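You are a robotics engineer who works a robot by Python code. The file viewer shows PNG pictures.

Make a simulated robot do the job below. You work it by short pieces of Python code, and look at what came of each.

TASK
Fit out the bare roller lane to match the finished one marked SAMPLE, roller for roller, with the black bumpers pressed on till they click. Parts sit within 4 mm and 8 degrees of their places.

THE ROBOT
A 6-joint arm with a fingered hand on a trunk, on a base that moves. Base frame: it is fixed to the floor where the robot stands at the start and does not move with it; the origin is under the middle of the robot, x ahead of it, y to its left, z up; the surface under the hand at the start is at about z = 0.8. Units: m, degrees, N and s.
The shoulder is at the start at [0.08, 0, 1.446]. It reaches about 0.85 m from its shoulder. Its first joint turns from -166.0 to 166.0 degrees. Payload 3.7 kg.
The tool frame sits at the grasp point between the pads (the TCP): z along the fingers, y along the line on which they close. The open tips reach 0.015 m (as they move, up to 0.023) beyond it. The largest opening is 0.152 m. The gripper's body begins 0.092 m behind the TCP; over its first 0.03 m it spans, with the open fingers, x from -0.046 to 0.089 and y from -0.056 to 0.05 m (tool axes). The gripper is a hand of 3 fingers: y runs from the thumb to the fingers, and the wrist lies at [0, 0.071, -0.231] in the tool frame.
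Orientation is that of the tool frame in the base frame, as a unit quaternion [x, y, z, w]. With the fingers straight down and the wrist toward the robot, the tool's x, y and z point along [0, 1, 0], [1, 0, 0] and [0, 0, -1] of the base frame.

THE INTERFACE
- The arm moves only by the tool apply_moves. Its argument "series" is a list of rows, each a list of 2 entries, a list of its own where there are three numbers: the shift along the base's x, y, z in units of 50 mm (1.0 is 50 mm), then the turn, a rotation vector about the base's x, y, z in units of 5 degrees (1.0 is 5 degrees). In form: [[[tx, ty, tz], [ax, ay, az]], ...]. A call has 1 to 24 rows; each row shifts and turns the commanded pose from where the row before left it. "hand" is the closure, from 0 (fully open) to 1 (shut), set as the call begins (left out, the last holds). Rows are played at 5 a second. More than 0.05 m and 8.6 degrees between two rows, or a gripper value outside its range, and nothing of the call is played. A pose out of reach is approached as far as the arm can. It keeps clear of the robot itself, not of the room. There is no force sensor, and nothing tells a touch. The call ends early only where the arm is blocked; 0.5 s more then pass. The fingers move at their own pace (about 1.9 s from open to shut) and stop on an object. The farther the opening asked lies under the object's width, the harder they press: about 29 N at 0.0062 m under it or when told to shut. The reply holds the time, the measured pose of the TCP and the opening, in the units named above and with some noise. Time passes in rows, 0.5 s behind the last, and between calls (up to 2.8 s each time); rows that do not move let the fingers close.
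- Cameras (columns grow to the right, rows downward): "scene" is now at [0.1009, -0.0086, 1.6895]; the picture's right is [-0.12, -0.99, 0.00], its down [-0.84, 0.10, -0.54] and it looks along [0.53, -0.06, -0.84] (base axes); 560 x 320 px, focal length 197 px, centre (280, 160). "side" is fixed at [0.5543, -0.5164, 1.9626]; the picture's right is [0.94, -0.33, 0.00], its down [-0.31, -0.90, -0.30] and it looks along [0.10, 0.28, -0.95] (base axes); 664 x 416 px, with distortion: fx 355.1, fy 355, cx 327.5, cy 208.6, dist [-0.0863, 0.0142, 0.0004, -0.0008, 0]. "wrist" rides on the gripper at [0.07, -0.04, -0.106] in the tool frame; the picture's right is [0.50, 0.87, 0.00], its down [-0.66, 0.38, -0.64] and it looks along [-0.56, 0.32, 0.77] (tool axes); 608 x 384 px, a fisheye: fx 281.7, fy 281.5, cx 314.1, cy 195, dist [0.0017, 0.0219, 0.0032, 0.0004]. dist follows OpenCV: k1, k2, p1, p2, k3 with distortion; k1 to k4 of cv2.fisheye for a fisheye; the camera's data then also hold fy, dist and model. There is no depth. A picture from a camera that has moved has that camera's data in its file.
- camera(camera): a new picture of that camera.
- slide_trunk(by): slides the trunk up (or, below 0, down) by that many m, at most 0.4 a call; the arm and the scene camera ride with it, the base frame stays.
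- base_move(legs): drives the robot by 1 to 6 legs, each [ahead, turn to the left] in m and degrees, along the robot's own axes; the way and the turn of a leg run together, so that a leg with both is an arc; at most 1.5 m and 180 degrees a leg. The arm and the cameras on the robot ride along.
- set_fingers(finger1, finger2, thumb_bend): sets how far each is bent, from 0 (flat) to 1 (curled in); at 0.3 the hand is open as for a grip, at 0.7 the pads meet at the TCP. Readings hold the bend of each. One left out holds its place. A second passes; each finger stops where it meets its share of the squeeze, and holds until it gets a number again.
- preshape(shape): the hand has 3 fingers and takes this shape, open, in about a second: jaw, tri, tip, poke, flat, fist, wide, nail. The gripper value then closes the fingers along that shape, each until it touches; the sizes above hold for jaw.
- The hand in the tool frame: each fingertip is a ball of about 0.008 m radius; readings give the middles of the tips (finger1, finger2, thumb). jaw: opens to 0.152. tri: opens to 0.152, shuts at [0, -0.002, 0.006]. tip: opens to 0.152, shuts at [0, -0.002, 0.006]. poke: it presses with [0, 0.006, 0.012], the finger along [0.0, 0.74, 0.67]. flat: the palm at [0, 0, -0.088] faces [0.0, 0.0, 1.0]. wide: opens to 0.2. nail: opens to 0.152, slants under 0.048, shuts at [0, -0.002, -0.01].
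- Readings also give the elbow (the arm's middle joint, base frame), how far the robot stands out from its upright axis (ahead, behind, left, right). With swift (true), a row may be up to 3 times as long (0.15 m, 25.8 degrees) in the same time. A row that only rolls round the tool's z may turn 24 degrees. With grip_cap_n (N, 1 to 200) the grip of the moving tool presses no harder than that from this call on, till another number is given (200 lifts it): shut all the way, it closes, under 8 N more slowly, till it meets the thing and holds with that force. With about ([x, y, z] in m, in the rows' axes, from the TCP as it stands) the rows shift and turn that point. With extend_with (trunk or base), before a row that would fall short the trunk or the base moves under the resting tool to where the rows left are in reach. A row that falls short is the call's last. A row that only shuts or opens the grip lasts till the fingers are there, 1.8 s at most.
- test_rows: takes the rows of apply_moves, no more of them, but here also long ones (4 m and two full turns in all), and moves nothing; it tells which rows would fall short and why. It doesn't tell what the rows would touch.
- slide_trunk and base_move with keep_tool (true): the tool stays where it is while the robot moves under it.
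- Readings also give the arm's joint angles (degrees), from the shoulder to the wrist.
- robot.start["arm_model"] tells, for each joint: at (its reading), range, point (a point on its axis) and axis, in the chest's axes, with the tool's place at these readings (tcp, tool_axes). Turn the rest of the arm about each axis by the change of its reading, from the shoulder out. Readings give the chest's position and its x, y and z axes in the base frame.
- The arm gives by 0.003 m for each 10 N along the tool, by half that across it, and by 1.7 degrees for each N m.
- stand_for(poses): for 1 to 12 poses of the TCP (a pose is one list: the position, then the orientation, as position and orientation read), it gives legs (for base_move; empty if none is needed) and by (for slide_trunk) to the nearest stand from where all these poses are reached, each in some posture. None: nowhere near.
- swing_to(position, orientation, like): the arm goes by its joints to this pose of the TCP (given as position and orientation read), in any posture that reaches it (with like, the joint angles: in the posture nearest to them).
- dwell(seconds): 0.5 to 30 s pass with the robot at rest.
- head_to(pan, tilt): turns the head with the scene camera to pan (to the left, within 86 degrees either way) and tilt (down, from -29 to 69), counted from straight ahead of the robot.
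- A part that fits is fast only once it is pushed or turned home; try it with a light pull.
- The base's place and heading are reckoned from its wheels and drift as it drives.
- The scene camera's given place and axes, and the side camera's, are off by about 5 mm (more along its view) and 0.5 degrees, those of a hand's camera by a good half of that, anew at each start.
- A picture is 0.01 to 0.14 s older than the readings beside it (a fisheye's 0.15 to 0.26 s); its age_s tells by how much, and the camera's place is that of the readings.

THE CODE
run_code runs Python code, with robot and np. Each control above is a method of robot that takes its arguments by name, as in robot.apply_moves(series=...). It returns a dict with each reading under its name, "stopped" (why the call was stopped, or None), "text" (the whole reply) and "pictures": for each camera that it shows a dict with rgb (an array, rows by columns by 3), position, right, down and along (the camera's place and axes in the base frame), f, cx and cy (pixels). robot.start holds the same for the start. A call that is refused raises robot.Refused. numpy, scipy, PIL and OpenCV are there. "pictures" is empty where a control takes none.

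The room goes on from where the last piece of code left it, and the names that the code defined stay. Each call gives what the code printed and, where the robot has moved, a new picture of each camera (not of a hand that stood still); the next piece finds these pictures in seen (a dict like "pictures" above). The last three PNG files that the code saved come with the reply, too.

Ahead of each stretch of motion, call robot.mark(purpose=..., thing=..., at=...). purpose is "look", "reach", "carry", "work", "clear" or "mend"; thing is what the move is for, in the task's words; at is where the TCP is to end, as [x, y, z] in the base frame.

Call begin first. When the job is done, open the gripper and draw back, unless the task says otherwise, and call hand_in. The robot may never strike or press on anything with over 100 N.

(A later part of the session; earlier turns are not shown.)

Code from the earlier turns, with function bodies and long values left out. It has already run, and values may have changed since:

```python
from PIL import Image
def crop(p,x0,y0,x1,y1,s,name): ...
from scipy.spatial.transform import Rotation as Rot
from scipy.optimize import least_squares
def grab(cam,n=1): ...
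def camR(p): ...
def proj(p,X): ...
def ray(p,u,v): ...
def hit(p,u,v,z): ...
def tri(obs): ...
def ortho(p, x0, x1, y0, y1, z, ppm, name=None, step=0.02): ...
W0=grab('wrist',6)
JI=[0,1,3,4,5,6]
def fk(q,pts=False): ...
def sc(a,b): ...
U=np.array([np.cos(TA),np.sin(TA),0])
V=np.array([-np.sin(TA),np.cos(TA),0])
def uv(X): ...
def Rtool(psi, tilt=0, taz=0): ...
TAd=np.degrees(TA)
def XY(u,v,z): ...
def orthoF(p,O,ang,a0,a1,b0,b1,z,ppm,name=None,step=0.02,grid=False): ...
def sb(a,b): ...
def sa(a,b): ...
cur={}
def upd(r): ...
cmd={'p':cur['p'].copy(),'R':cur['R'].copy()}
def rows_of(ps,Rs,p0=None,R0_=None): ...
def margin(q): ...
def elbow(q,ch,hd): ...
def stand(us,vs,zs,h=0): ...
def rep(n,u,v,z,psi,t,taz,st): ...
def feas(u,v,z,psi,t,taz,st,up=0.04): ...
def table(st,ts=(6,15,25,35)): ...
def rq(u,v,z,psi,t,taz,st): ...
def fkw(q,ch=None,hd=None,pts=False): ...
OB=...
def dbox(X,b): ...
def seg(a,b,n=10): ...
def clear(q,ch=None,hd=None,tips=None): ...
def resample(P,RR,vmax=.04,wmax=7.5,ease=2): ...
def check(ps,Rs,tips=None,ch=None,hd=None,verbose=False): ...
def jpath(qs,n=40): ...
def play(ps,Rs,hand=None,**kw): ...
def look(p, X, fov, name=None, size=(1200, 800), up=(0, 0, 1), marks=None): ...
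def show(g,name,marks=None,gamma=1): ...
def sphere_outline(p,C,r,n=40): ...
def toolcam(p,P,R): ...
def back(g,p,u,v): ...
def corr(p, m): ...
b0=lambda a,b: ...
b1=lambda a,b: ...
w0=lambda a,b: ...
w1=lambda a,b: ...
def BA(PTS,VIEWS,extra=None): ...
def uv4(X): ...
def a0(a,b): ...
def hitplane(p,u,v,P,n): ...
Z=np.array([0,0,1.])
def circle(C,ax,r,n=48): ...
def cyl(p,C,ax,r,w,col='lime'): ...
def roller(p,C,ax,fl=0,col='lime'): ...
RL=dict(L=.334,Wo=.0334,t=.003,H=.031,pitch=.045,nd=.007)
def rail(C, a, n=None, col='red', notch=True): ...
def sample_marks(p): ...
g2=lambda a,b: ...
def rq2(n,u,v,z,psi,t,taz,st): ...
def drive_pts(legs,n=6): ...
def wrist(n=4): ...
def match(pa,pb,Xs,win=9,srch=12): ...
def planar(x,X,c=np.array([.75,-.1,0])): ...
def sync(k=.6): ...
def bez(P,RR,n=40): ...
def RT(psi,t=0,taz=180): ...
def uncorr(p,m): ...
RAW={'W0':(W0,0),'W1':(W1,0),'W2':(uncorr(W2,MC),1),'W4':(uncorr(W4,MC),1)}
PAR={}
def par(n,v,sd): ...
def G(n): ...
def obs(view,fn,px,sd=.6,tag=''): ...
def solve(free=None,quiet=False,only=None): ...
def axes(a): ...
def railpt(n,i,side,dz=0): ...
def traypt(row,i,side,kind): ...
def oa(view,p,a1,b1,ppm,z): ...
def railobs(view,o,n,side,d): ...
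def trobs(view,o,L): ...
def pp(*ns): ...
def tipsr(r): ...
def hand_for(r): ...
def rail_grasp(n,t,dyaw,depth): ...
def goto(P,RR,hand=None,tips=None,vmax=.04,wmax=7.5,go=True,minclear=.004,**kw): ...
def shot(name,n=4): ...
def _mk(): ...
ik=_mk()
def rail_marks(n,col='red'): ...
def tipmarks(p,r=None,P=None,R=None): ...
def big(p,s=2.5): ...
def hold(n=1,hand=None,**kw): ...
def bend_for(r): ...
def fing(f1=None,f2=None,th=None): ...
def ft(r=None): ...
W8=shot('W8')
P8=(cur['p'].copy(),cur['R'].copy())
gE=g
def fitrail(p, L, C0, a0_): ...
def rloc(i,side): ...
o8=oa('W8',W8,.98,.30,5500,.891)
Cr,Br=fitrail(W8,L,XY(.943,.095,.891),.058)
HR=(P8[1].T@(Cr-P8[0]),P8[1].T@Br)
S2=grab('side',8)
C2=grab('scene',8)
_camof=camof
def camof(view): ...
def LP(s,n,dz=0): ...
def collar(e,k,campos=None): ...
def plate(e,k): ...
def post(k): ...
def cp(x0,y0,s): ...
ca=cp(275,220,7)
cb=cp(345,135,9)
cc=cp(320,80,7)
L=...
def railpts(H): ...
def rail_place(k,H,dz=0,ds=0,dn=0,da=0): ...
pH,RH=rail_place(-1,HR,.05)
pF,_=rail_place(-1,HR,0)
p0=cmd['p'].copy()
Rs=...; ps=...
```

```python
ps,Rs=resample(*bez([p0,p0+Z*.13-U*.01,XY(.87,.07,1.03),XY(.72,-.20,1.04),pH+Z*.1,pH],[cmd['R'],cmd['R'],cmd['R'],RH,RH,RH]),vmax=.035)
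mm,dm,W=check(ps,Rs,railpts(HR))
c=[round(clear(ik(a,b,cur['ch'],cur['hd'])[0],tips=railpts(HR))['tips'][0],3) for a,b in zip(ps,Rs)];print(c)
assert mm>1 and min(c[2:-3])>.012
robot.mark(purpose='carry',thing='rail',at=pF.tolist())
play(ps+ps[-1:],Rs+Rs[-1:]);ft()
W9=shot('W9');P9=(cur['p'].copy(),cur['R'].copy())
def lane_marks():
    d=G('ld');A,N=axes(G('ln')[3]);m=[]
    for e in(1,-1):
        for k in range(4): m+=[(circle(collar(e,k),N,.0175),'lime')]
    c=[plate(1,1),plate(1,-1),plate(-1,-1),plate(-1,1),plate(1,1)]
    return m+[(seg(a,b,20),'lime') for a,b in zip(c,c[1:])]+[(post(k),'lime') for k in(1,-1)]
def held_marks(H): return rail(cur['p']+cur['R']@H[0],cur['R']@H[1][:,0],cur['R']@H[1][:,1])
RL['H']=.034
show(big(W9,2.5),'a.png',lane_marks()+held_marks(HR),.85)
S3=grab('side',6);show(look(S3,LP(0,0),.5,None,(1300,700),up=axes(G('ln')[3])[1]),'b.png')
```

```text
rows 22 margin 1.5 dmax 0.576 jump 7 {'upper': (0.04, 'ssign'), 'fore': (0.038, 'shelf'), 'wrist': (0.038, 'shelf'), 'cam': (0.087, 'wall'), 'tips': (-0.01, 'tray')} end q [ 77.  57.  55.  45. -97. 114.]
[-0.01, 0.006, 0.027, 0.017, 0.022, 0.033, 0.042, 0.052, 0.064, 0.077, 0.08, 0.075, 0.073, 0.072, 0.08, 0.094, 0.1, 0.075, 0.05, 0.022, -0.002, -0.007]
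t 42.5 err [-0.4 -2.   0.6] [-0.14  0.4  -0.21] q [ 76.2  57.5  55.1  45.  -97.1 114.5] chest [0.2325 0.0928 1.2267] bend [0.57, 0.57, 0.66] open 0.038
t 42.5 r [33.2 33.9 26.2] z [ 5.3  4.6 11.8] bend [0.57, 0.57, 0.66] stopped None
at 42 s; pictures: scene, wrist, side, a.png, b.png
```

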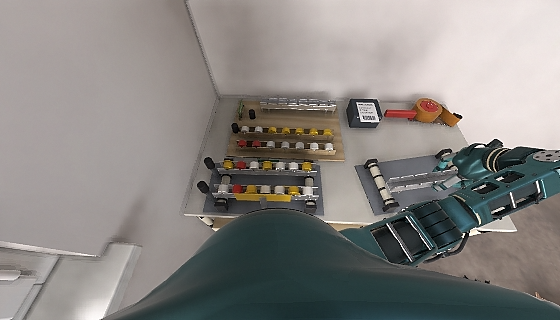

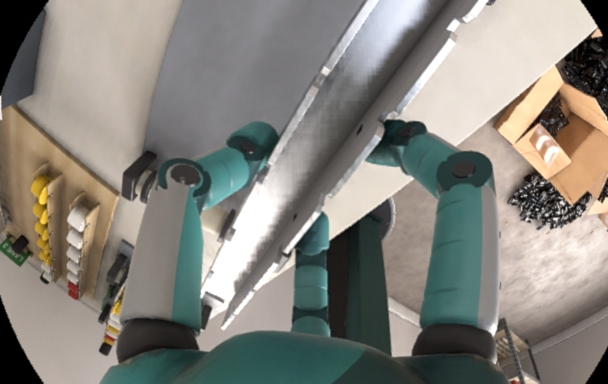

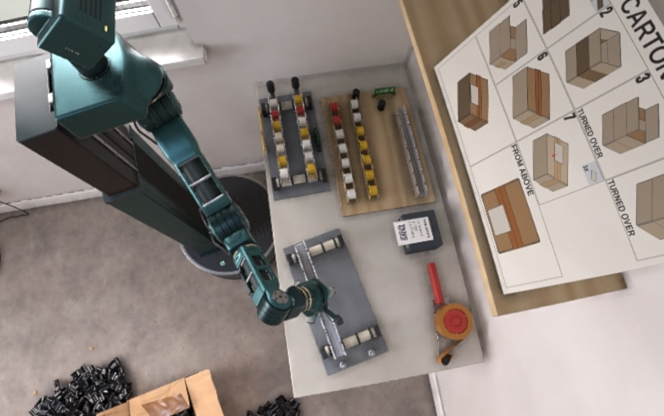

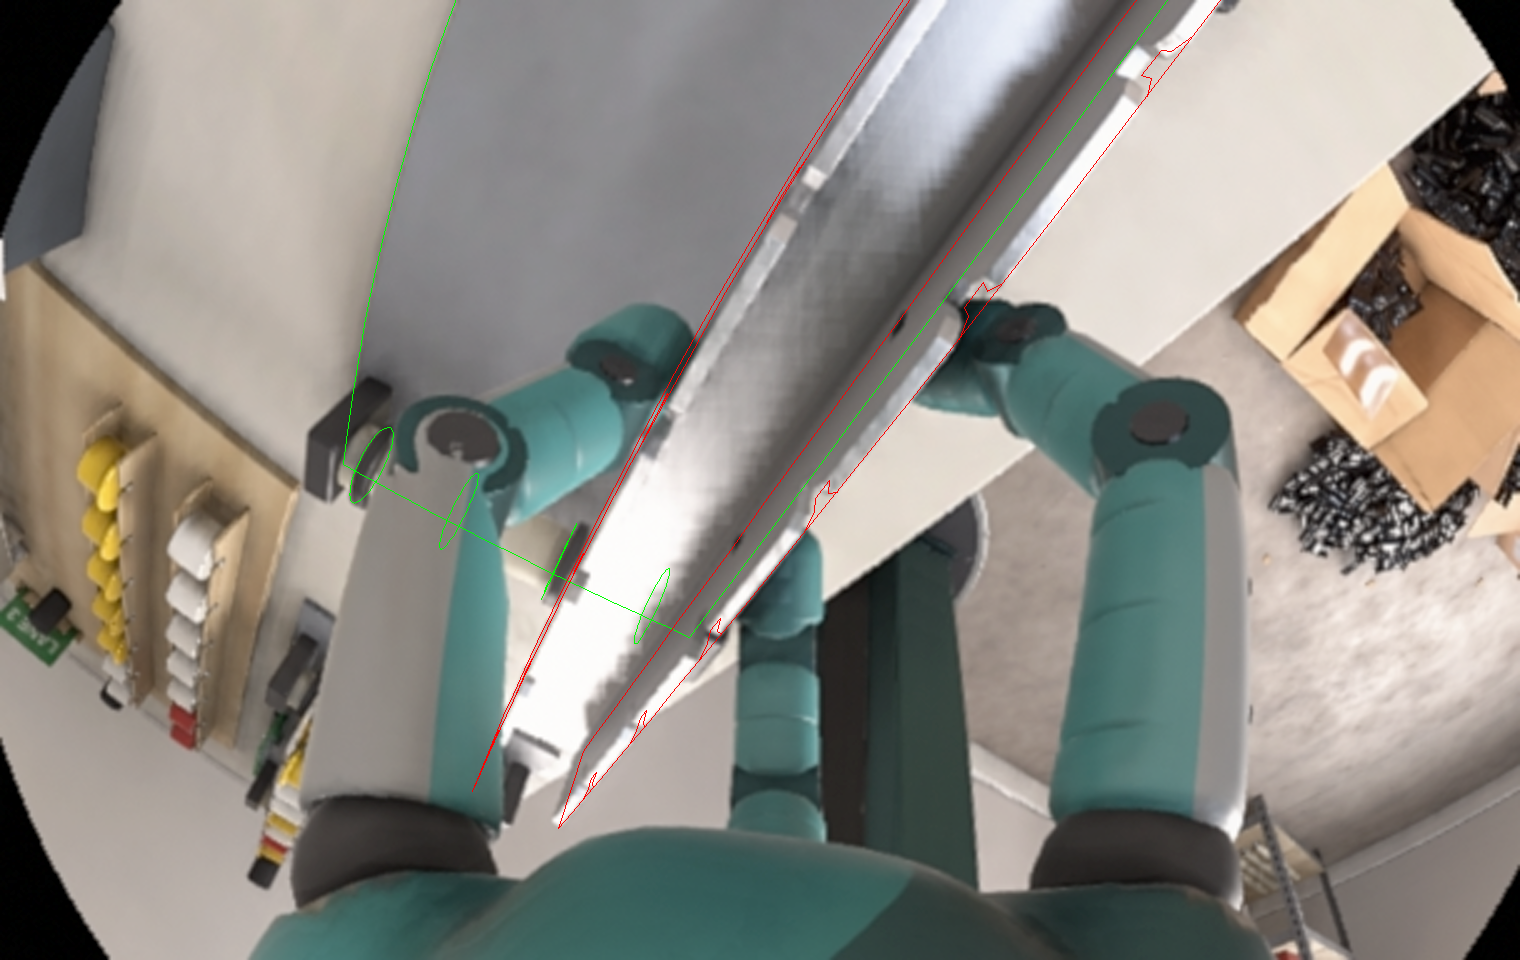

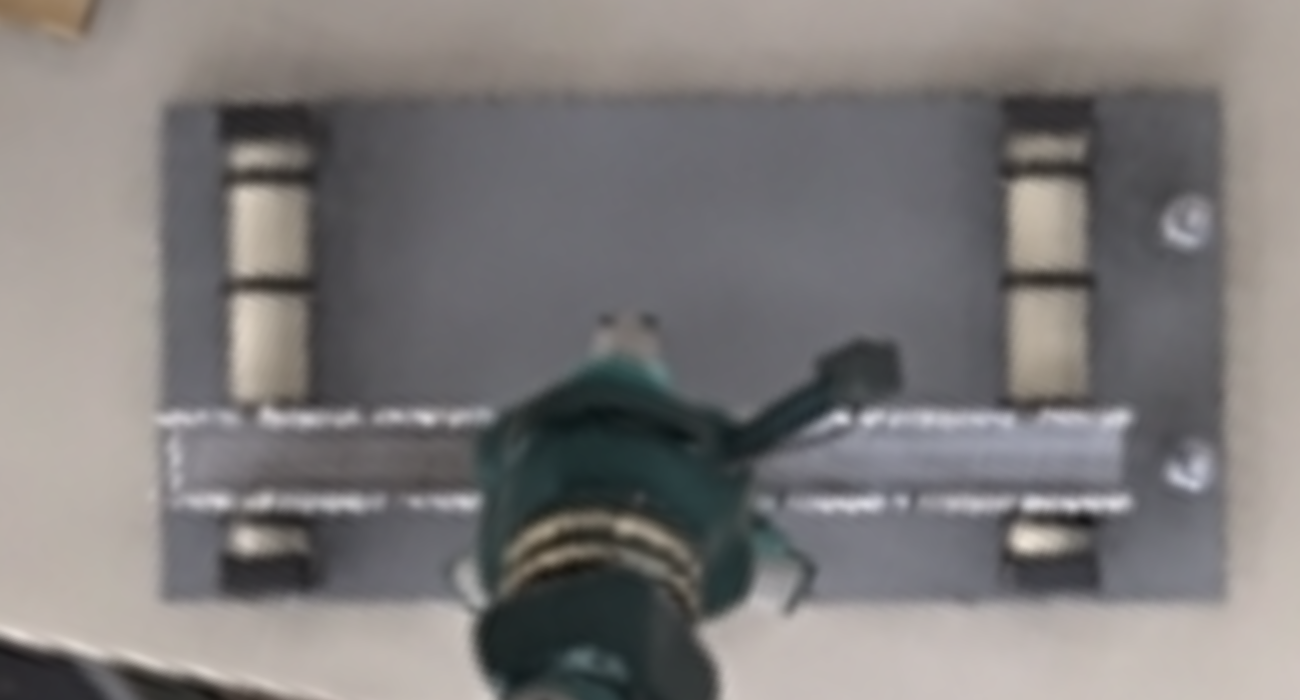

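```python
g9=look(W9,LP(.13,.03,0),.17,None,(1200,800),up=Z);show(g9,'a.png',lane_marks()+held_marks(HR),.9)
cs=dict(camof('S'),rgb=S3['rgb']);A,N=axes(G('ln')[3])
ims=[np.array(show(look(cs,LP(e*.15,-.03,.03),.11,None,(700,700),up=N),None,lane_marks()+held_marks(HR))) for e in(1,-1)]
Image.fromarray(np.hstack(ims)).save('b.png')
```

```text
at 42 s; pictures: a.png, b.png
```

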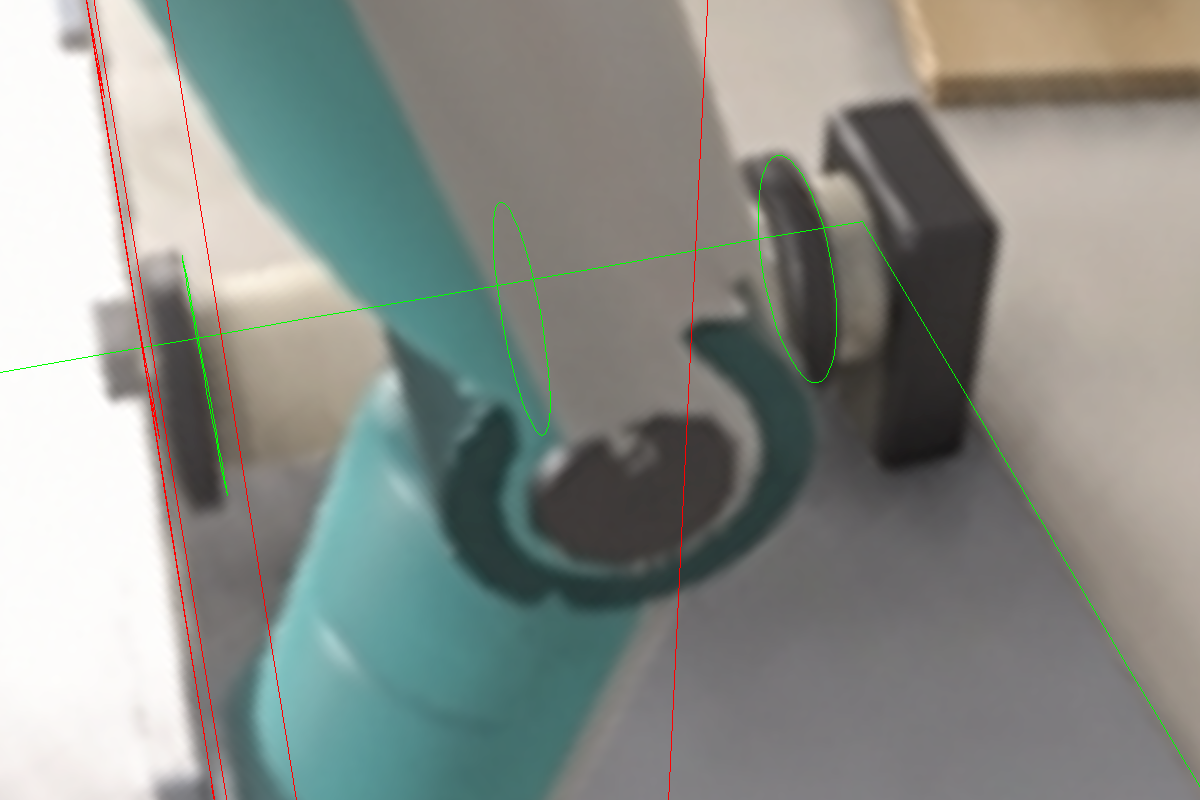

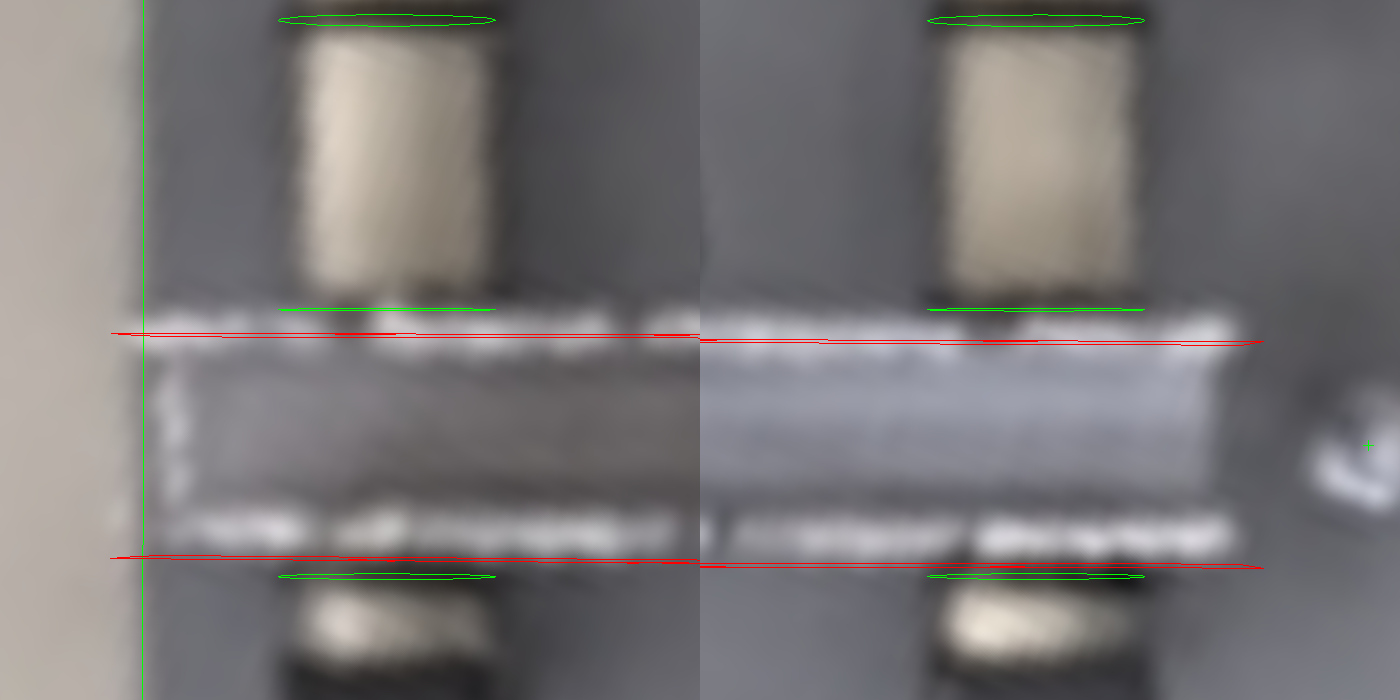

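```python
A,N=axes(G('ln')[3]);sync(.5)
ofs=cmd['p']-cur['p']
Rn=Rot.from_euler('z',.17,degrees=True).as_matrix()@cmd['R'];p1=cmd['p']-N*.0014-A*.0005
ps=[p1-Z*d for d in(.003,.009,.016,.023,.03,.036,.039,.039)];play(ps,[Rn]*8);ft()
W10=shot('W10');P10=(cur['p'].copy(),cur['R'].copy())
def inhand_shift(pa,Pa,pb,Pb,Xt):
    a=toolcam(pa,*Pa);b=toolcam(pb,*Pb);return (match(a,b,Xt)-proj(b,Xt)).round(1).T
Xt=np.array([HR[0]+HR[1]@np.array(rloc(i,s)) for i,s in[(-1,-1),(0,-1),(1,-1),(2,-1),(-1,1),(0,1),(1,1)]])
print(inhand_shift(W9,P9,W10,P10,Xt))
g9=look(W10,LP(.13,.01,0),.17,None,(1200,700),up=Z);show(g9,'a.png',lane_marks(),.9)
S3=grab('side',6);cs=dict(camof('S'),rgb=S3['rgb'])
ims=[np.array(show(look(cs,LP(e*.15,-.03,.03),.11,None,(600,600),up=N),None)) for e in(1,-1)]
Image.fromarray(np.hstack(ims)).save('b.png')
```

```text
t 44.5 err [ 0.1 -1.5  0.7] [ 0.09 -0.28 -0.1 ] q [ 76.6  55.5  50.6  45.1 -92.7 109.7] chest [0.2323 0.0927 1.2267] bend [0.57, 0.57, 0.66] open 0.038
t 44.5 r [33.2 33.9 26.2] z [ 5.3  4.6 11.8] bend [0.57, 0.57, 0.66] stopped None
[[  2.2   8.9   4.5  30.6   2.6   2.5 -18.2]
 [ -3.4   8.8  21.2 -36.   -2.5  -1.7  32.4]]
at 44 s; pictures: scene, wrist, side, a.png, b.png
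```

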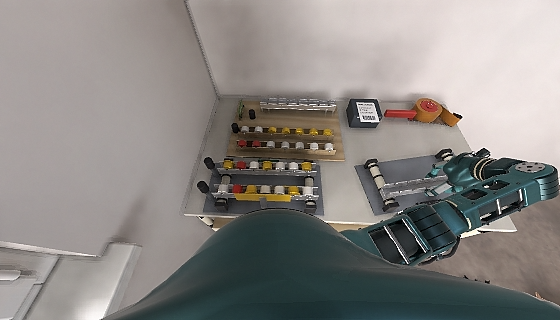

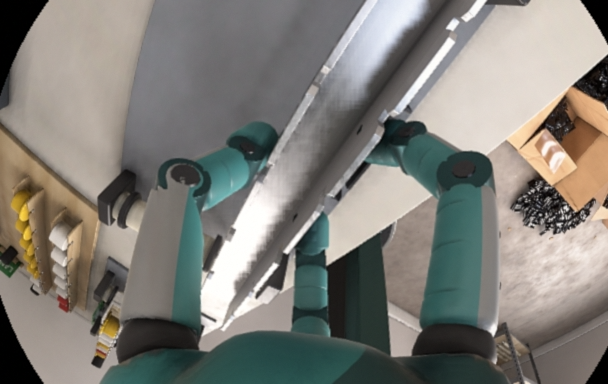

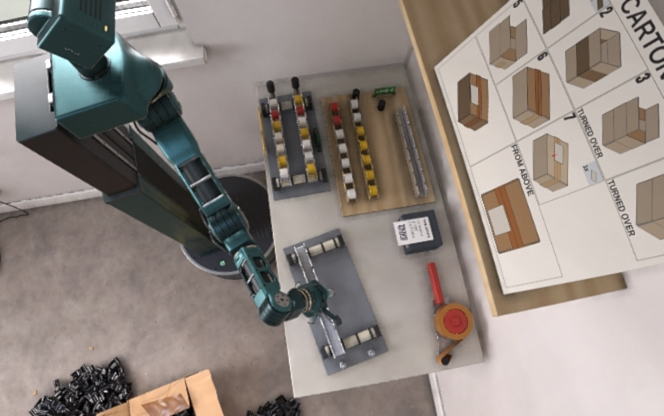

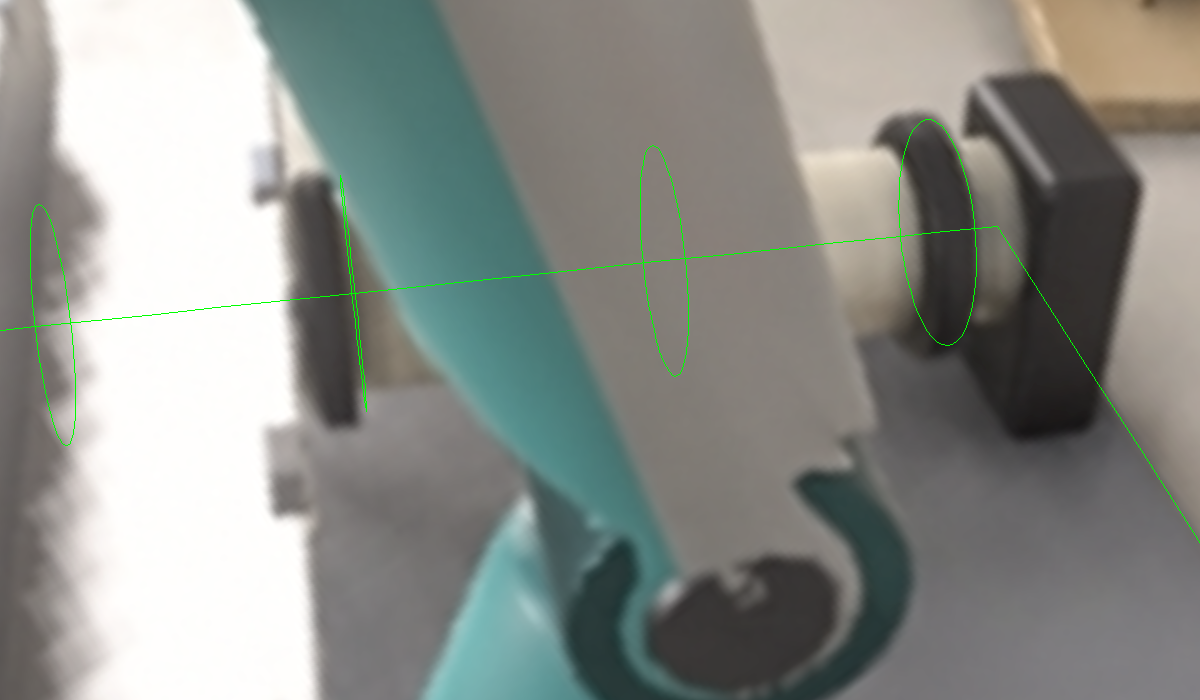

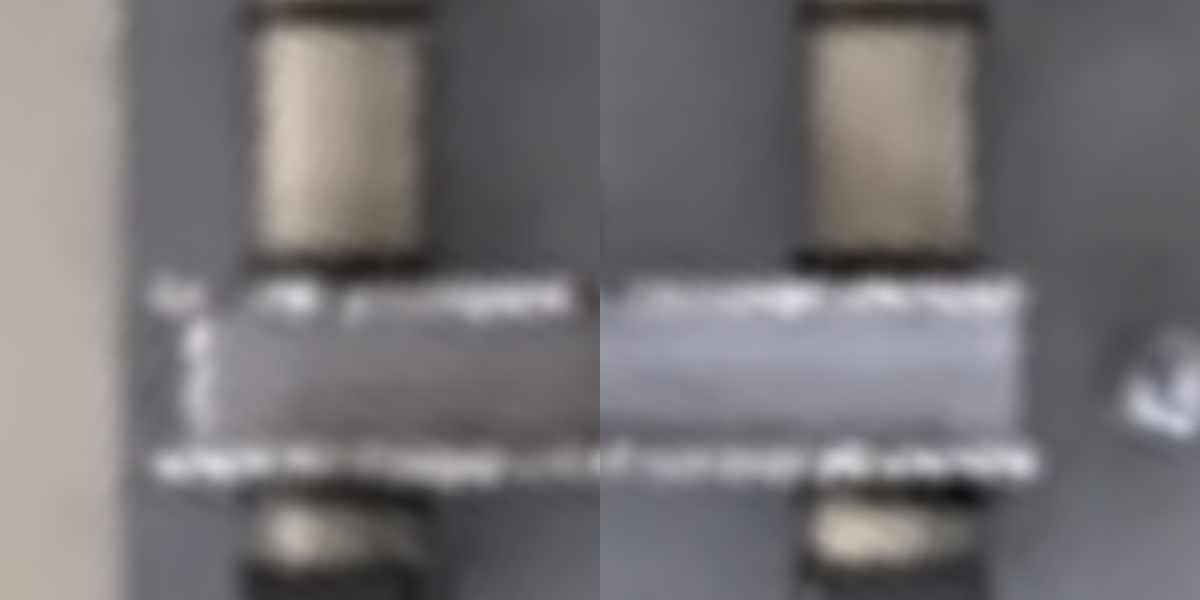

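```python
p1=cmd['p'].copy();play([p1-Z*d for d in(.004,.008,.0115,.0125)],[cmd['R']]*4);ft()
W11=shot('W11');P11=(cur['p'].copy(),cur['R'].copy())
robot.mark(purpose='clear',thing='rail',at=(cmd['p']+Z*.08).tolist())
hold(1,hand_for(.046));ft()
p1=cmd['p'].copy();play([p1+Z*d for d in(.008,.028,.055,.075,.08)],[cmd['R']]*5)
W12=shot('W12')
A_=np.hstack([W10['rgb'][0:340,150:520],W11['rgb'][0:340,150:520]]);Image.fromarray(A_).resize((1480,680),Image.LANCZOS).save('a.png')
orthoF(W12,LP(0,0)[:2],TAd+np.degrees(G('ln')[3]),-.11,.10,-.11,.22,.882,4400,'b.png',0.02)
```

```text
t 45.4 err [-1.4  0.9  3.7] [ 0.01 -0.2  -0.11] q [ 76.5  55.1  49.4  45.  -91.5 108.5] chest [0.2306 0.0927 1.2283] bend [0.57, 0.57, 0.66] open 0.038
t 45.4 r [33.2 33.9 26.2] z [ 5.3  4.6 11.8] bend [0.57, 0.57, 0.66] stopped None
t 47.7 err [1.1 0.3 0.4] [ 0.09 -0.28 -0.1 ] q [ 76.5  55.   49.   45.  -91.2 108.3] chest [0.2315 0.0933 1.2264] bend [0.5, 0.5, 0.5] open 0.0772
t 47.7 r [47.5 47.3 46.4] z [6.8 6.2 5.6] bend [0.5, 0.5, 0.5] stopped None
t 49.1 err [ 1.  -1.1  0.6] [ 0.09 -0.28 -0.1 ] q [ 76.4  59.8  56.4  45.8 -99.7 117. ] chest [0.2315 0.0933 1.2264] bend [0.5, 0.5, 0.5] open 0.0769
at 49 s; pictures: scene, wrist, side, a.png, b.png
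```

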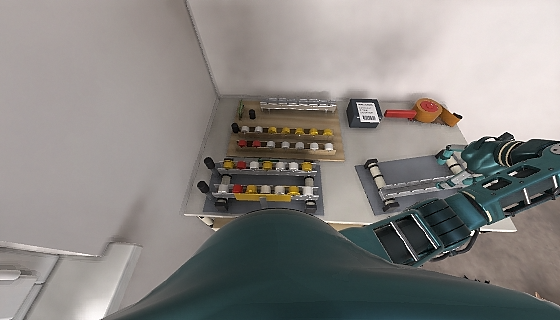

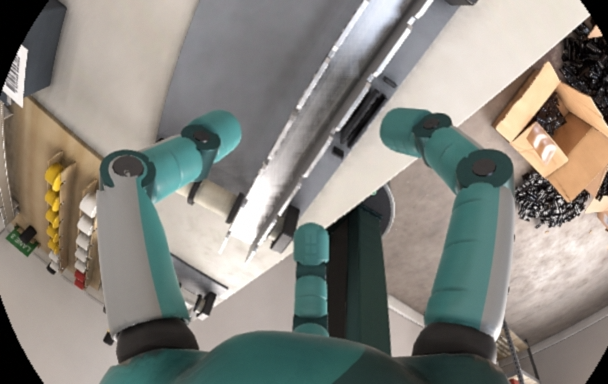

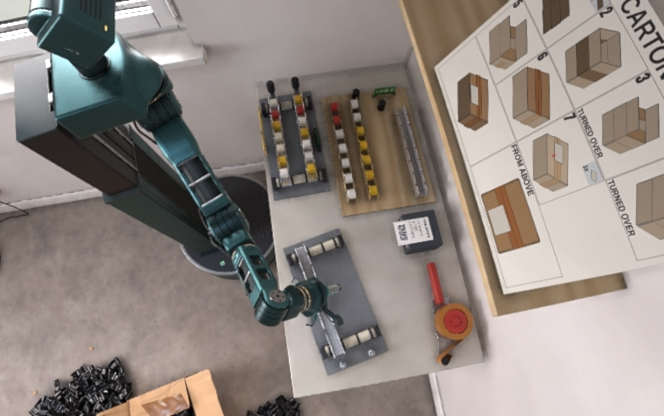

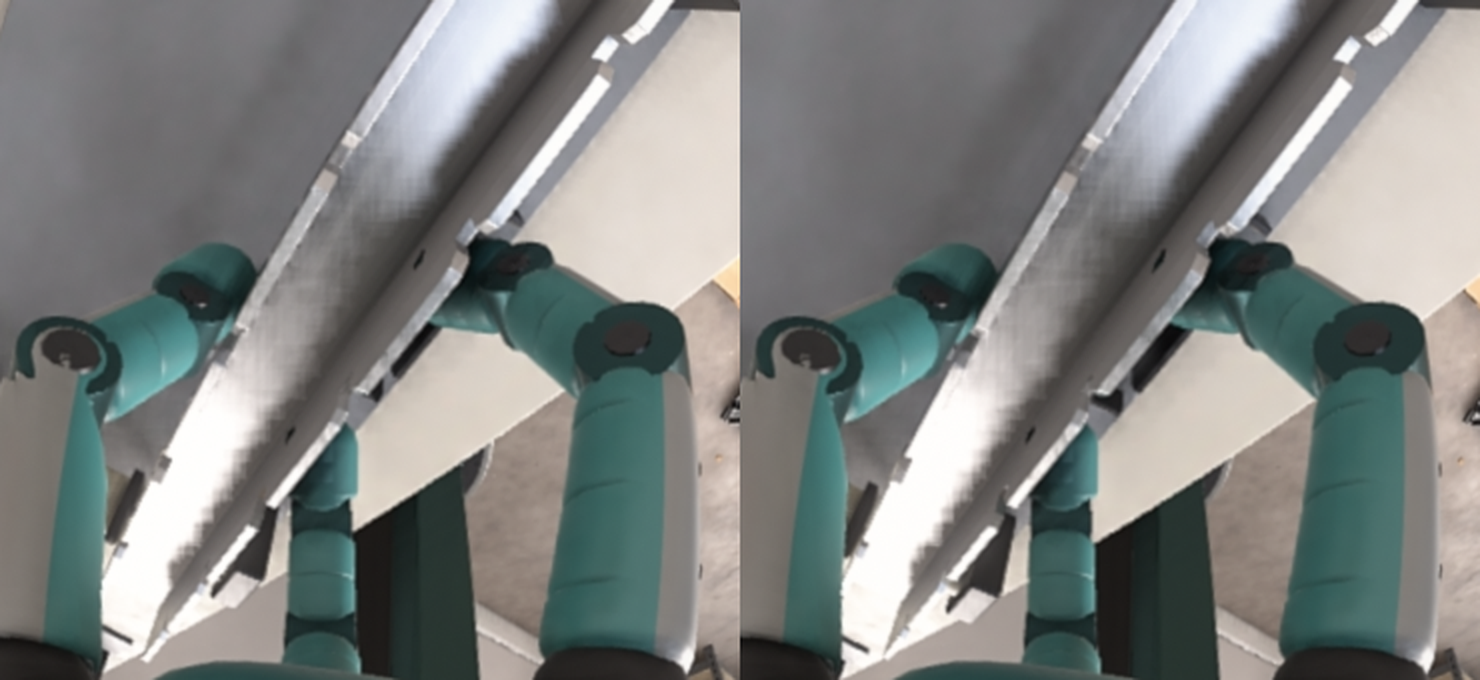

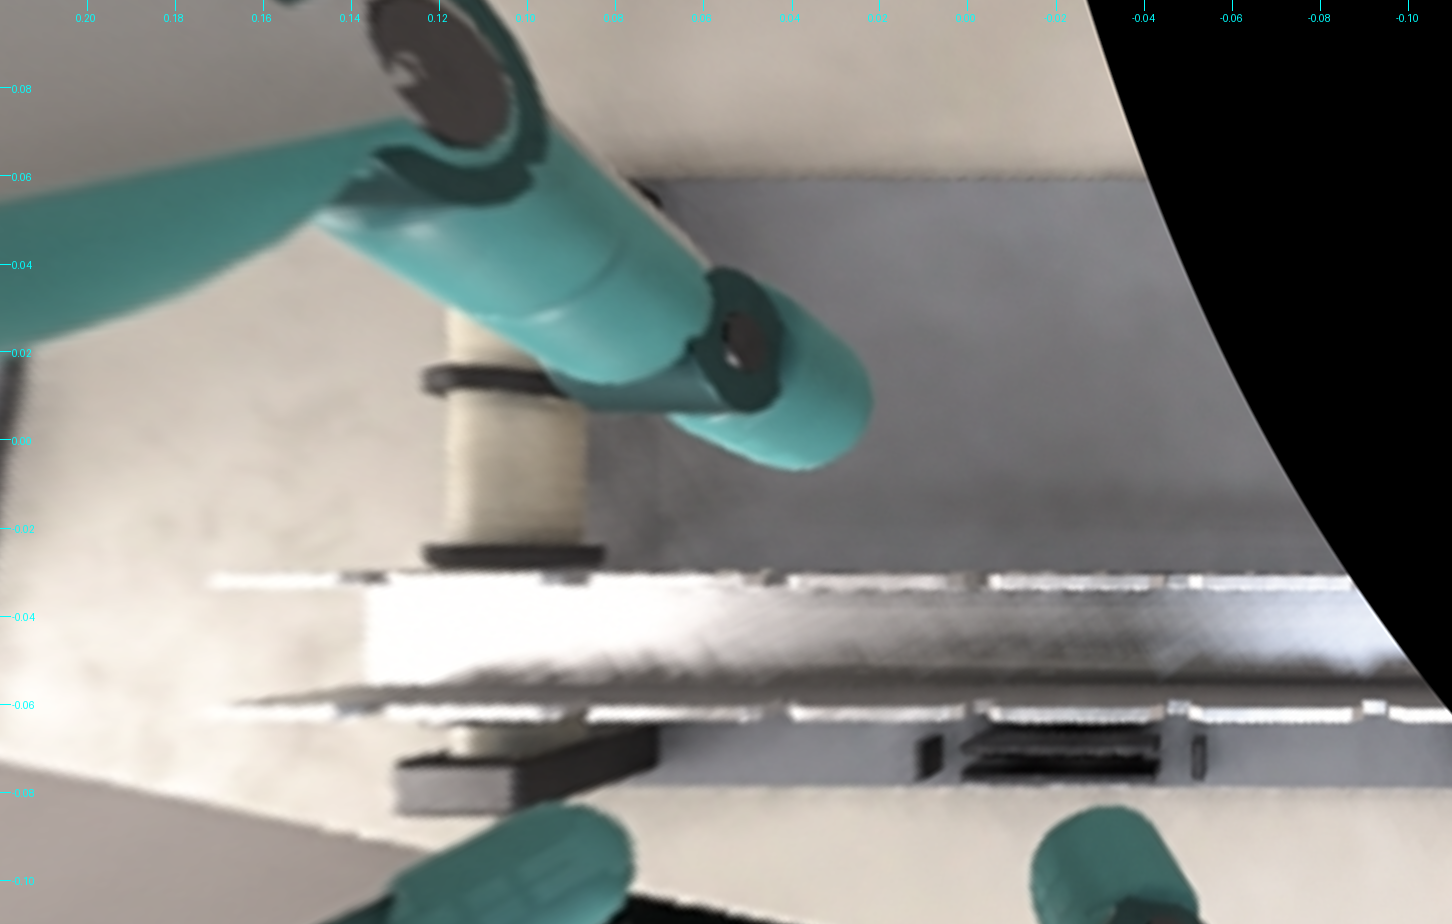

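```python
o12=lambda c,r:proj(W12,LP(.22-c/4400,.10-r/4400)*[1,1,0]+Z*.882)
par('qN',list(uv4(LP(0,-.047,.049)))+[G('ln')[3]],[.02,.02,.005,.05])
railobs('W12',o12,'qN',1,{4:(208,580),3:(362,580),2:(565,580),1:(765,581),0:(967,582),-1:(1168,582)})
railobs('W12',o12,'qN',-1,{3:(360,712),2:(562,712),1:(765,713),0:(966,714),-1:(1166,714),-2:(1366,715)})
OB['lane']=(.53,.79,-.57,-.15,.79,.885)
pG,RG_=rail_grasp('rF',13,3,.016)
ch=cur['ch'].copy();ch[2]-=.066;check([pG,pG+Z*.04],[RG_]*2,tipsr(.043)+[0,0,-.05],ch=ch)
sync();p0=cmd['p'].copy();pH=pG+Z*.106
ps,Rs=resample(*bez([p0,p0+Z*.04+U*.06,XY(.85,-.12,1.02),pH+Z*.05-U*.03,pH],[cmd['R'],cmd['R'],RT(192,12),RG_,RG_]),vmax=.045)
mm,dm,W=check(ps,Rs,tipsr(.046))
assert mm>1.5 and dm<.603 and min(v[0] for v in W.values())>.015
robot.mark(purpose='reach',thing='rail',at=pG.tolist())
play(ps,Rs,hand_for(.043))
def trunk(by,keep=False):
    r=upd(robot.slide_trunk(by=by,keep_tool=keep))
    if r['stopped']: print(r['text'])
    cmd['p']=cur['p'].copy();cmd['R']=cur['R'].copy();print('t',r['time'],uv4(cur['p']),cur['ch'],cur['q'][JI]);return r
trunk(-.066)
W13=shot('W13');show(big(W13,2),'a.png',rail_marks('rF')+tipmarks(W13),.85)
```

```text
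rows 2 margin 1.9 dmax 0.601 jump 7 {'upper': (0.049, 'ssign'), 'fore': (0.068, 'ssign'), 'wrist': (0.061, 'tray'), 'cam': (0.044, 'wall'), 'tips': (0.014, 'tray')} end q [ 15.  68.  36.   7. -52. 170.]
rows 16 margin 1.8 dmax 0.595 jump 12 {'upper': (0.05, 'ssign'), 'fore': (0.034, 'shelf'), 'wrist': (0.034, 'shelf'), 'cam': (0.044, 'wall'), 'tips': (0.033, 'wall')} end q [ 15.  68.  36.   7. -52. 170.]
t 52.6 err [-0.4  1.7  0.4] [-0.08  0.01  0.1 ] q [ 14.6  67.3  38.4   7.1 -53.1 170.5] chest [0.2315 0.0932 1.2264] bend [0.52, 0.51, 0.51] open 0.0696
t 54.0 [0.9995 0.0966 0.8901] [0.231  0.0918 1.1596] [ 14.6  67.1  39.3   7.1 -53.6 170.5]
at 54 s; pictures: scene, wrist, side, a.png
```

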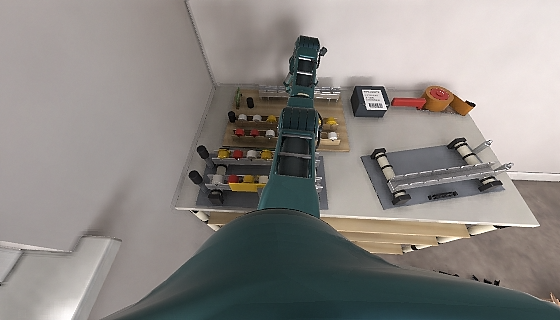

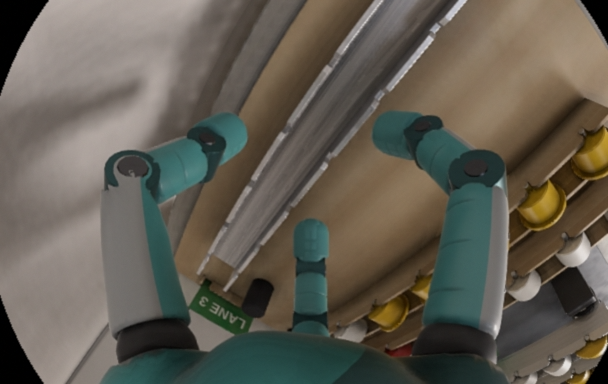

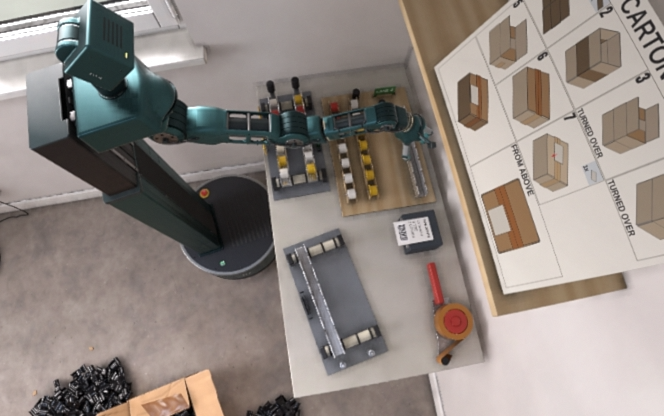

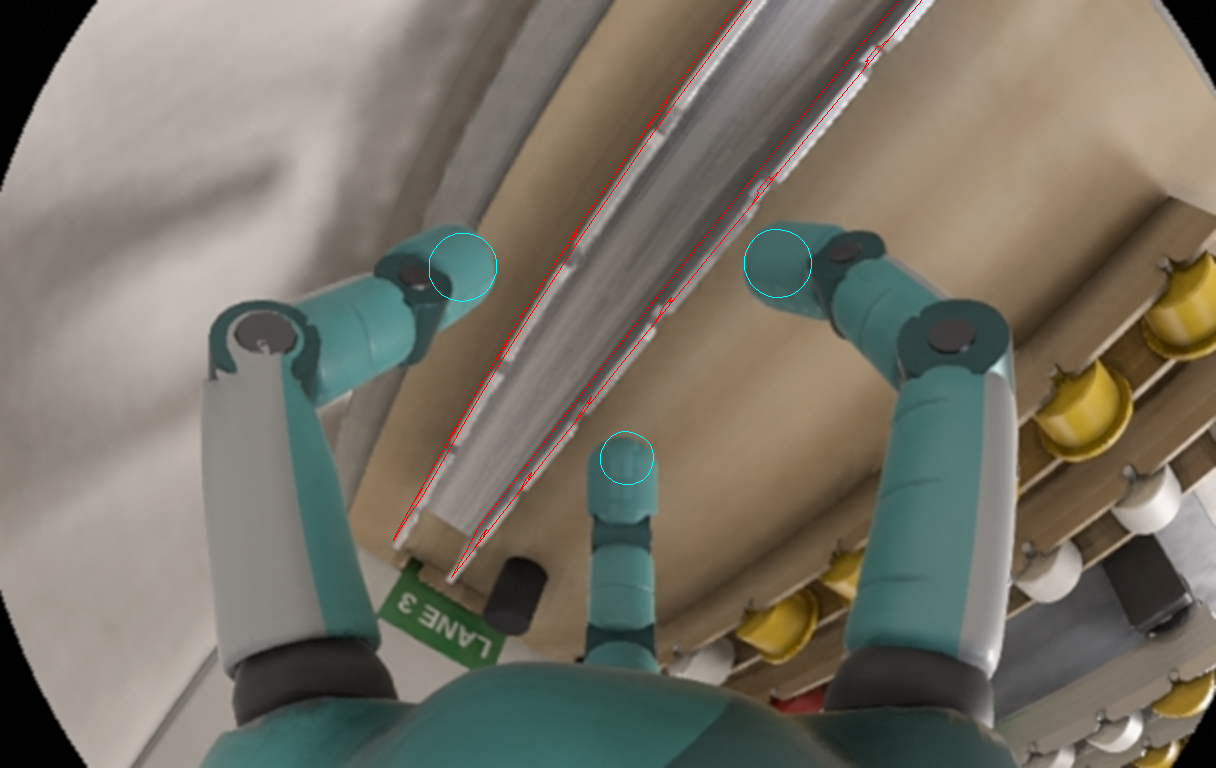

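```python
pG2=pG-U*.001+V*.001
goto([pG2],[RG_],vmax=.016)
fing(bend_for(.034),bend_for(.0285),.7)
hold(2);ft()
robot.mark(purpose='carry',thing='rail',at=(cmd['p']+Z*.03).tolist())
p=cmd['p'].copy();play([p+Z*d for d in(.003,.009,.017,.025,.03,.03)],[cmd['R']]*6);ft()
W14=shot('W14');P14=(cur['p'].copy(),cur['R'].copy())
im=orthoF(W14,(0,0),TAd,0.975,1.05,0.02,0.30,0.891,5500,None,0.02)
gE=look(W14,XY(1.01,.25,.875),.09,None,(800,500),up=Z)
A_=Image.new('RGB',(1540,920));A_.paste(im,(0,0));A_.paste(show(gE,None,None,.8),(0,420));A_.save('a.png')
```

```text
rows 5 margin 1.6 dmax 0.600 jump 2 {'upper': (0.045, 'ssign'), 'fore': (0.064, 'ssign'), 'wrist': (0.061, 'tray'), 'cam': (0.045, 'wall')} end q [ 15.  66.  32.   8. -46. 169.]
t 55.4 err [ 0.4 -0.8  0.4] [ 0.11  0.16 -0.04] q [ 14.8  66.4  31.8   7.8 -46.  169.5] chest [0.2312 0.0917 1.1597] bend [0.52, 0.51, 0.51] open 0.0696
t 56.7 r [36.7 31.4 28.4] z [ 5.8  5.9 11.8] bend [0.55, 0.58, 0.65] stopped None
t 57.2 err [-0.3 -0.4  0.3] [ 0.13  0.16 -0.2 ] q [ 14.8  66.8  31.1   7.8 -45.6 169.5] chest [0.2309 0.0919 1.1597] bend [0.55, 0.58, 0.65] open 0.041
t 57.2 r [36.  30.1 28.4] z [ 5.8  5.6 11.8] bend [0.55, 0.58, 0.65] stopped None
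t 58.7 err [ 0.7 -0.4 -0.9] [-0.02  0.33 -0.22] q [ 14.7  67.7  35.4   7.1 -50.9 170.4] chest [0.2322 0.0925 1.1597] bend [0.55, 0.58, 0.65] open 0.0411
t 58.7 r [35.6 30.3 28.4] z [ 7.1  6.8 11.8] bend [0.55, 0.58, 0.65] stopped None
at 59 s; pictures: scene, wrist, side, a.png
```

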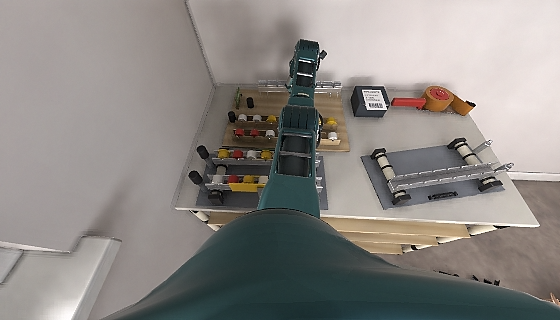

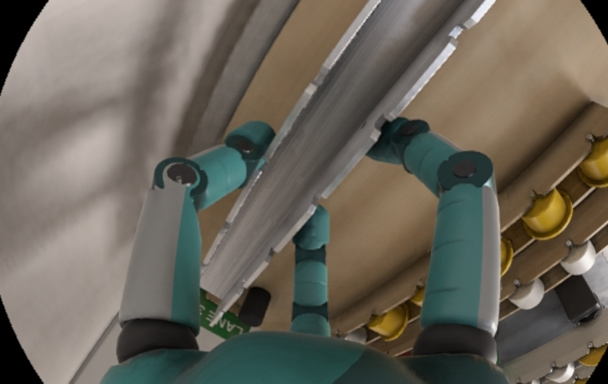

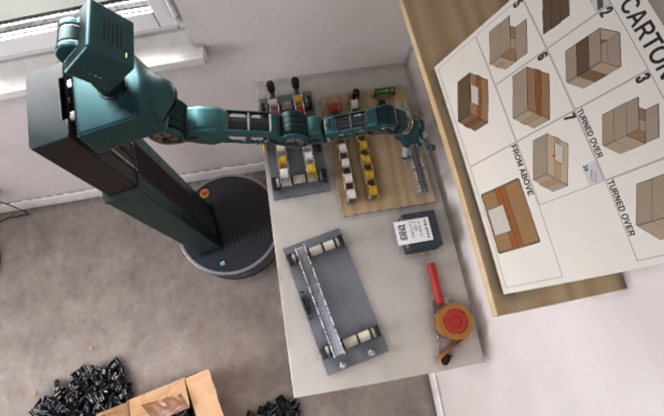

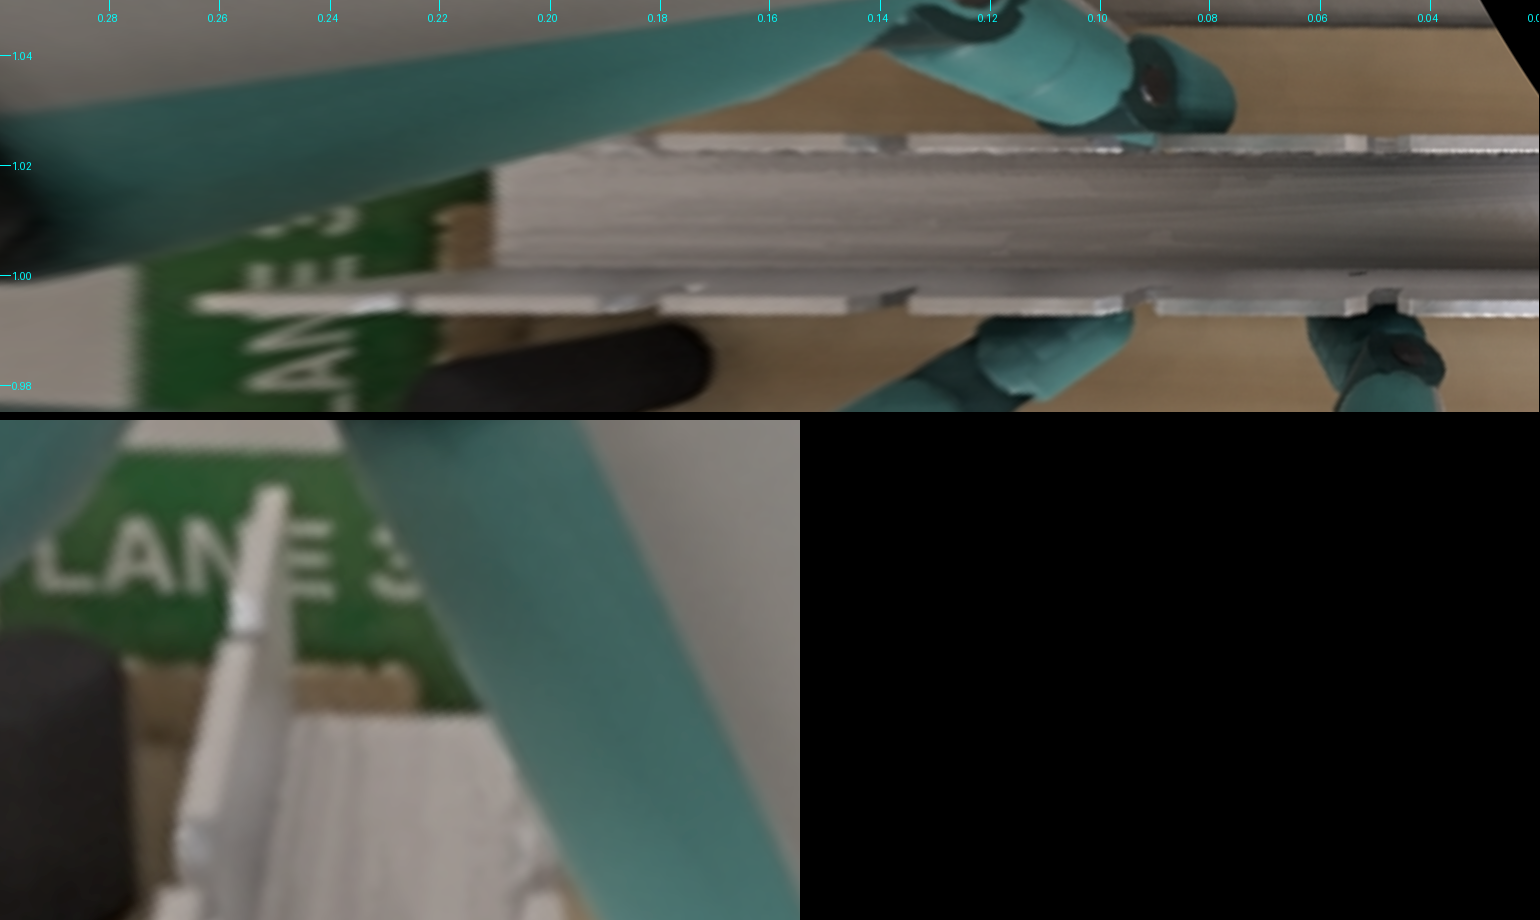

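```python
o14=oa('W14',W14,1.05,.30,5500,.891)
L=[(rloc(i,-1),o14(*p)) for i,p in {-1:(1378,307),0:(1126,306),1:(878,305),2:(630,304),3:(384,303),4:(193,303)}.items()]
L+=[(rloc(i,1),o14(*p)) for i,p in {-1:(1377,143),0:(1126,143),1:(877,143),2:(628,143)}.items()]
L+=[([.174,-.0137,-.031],back(gE,W14,297,297))]
Cr,Br=fitrail(W14,L,XY(1.01,.095,.891),0)
HR=(P14[1].T@(Cr-P14[0]),P14[1].T@Br);print('in hand',HR[0].round(4),HR[1].round(3))
# collars as the hand camera saw them over the lane
g9a=look(W9,LP(.13,.03,0),.17,None,(1200,800),up=Z);g10=look(W10,LP(.13,.01,0),.17,None,(1200,700),up=Z)
obs('W9',lambda:collar(1,1),back(g9a,W9,181,381),.6);obs('W9',lambda:collar(1,3),back(g9a,W9,793,269),.8)
obs('W10',lambda:collar(1,1),back(g10,W10,324,300),.6);obs('W10',lambda:collar(1,3),back(g10,W10,925,233),.8)
obs('W12',lambda:collar(1,1),o12(514,556),.7);obs('W12',lambda:collar(1,2),o12(514,384),(.7,.7))
SD=solve();pp('ln','ld','qN','rl');A,N=axes(G('ln')[3]);d=XY(*G('qN')[:3])-LP(0,0);print('rail 1 in lane',d@A,d@N,d[2])
```

```text
C [1.0091 0.0952 0.8907] yaw -0.18 pitch(left up) -0.15 roll(far up) 1.10 floor -0.0007 rms 0.8 sd [0.1 0.3 0.5] [0.24 0.64 0.1 ]
in hand [ 0.0003 -0.011  -0.0111] [[-0.999  0.045  0.009]
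 [-0.046 -0.979 -0.2  ]
 [-0.     0.201 -0.98 ]]
cost 176.7 n 396 {'C2': 0.29, 'S': 0.26, 'T': 0.49, 'W0': 0.3, 'W1': 0.71, 'W10': 0.7, 'W12': 0.43, 'W2': 0.27, 'W4': 0.56, 'W5': 0.54, 'W6': 0.13, 'W9': 0.72}
m [ 1.74  1.2  -1.04] [-0.23  0.03 -0.07] sd [0.57 0.87 1.05] [0.12 0.11 0.13]
ln [ 0.6563 -0.3456  0.8342  0.1965] sd [1.1 1.3 1.4 3.2]
ld [0.1506 0.0456 0.0214 0.0991 0.1989 0.222  0.0344 0.1996 0.0442] sd [0.6 0.3 0.3 0.6 1.  1.4 1.3 1.2 2.1]
qN [ 0.6121 -0.3534  0.8821  0.195 ] sd [0.8 0.8 1.  3.6]
rl [0.0455 0.0304 0.1744] sd [0.2 0.2 0.7]
rail 1 in lane 0.0009825129644934357 -0.044894717921006806 0.04792455109734073
at 59 s; pictures: none, as the robot has not moved
```

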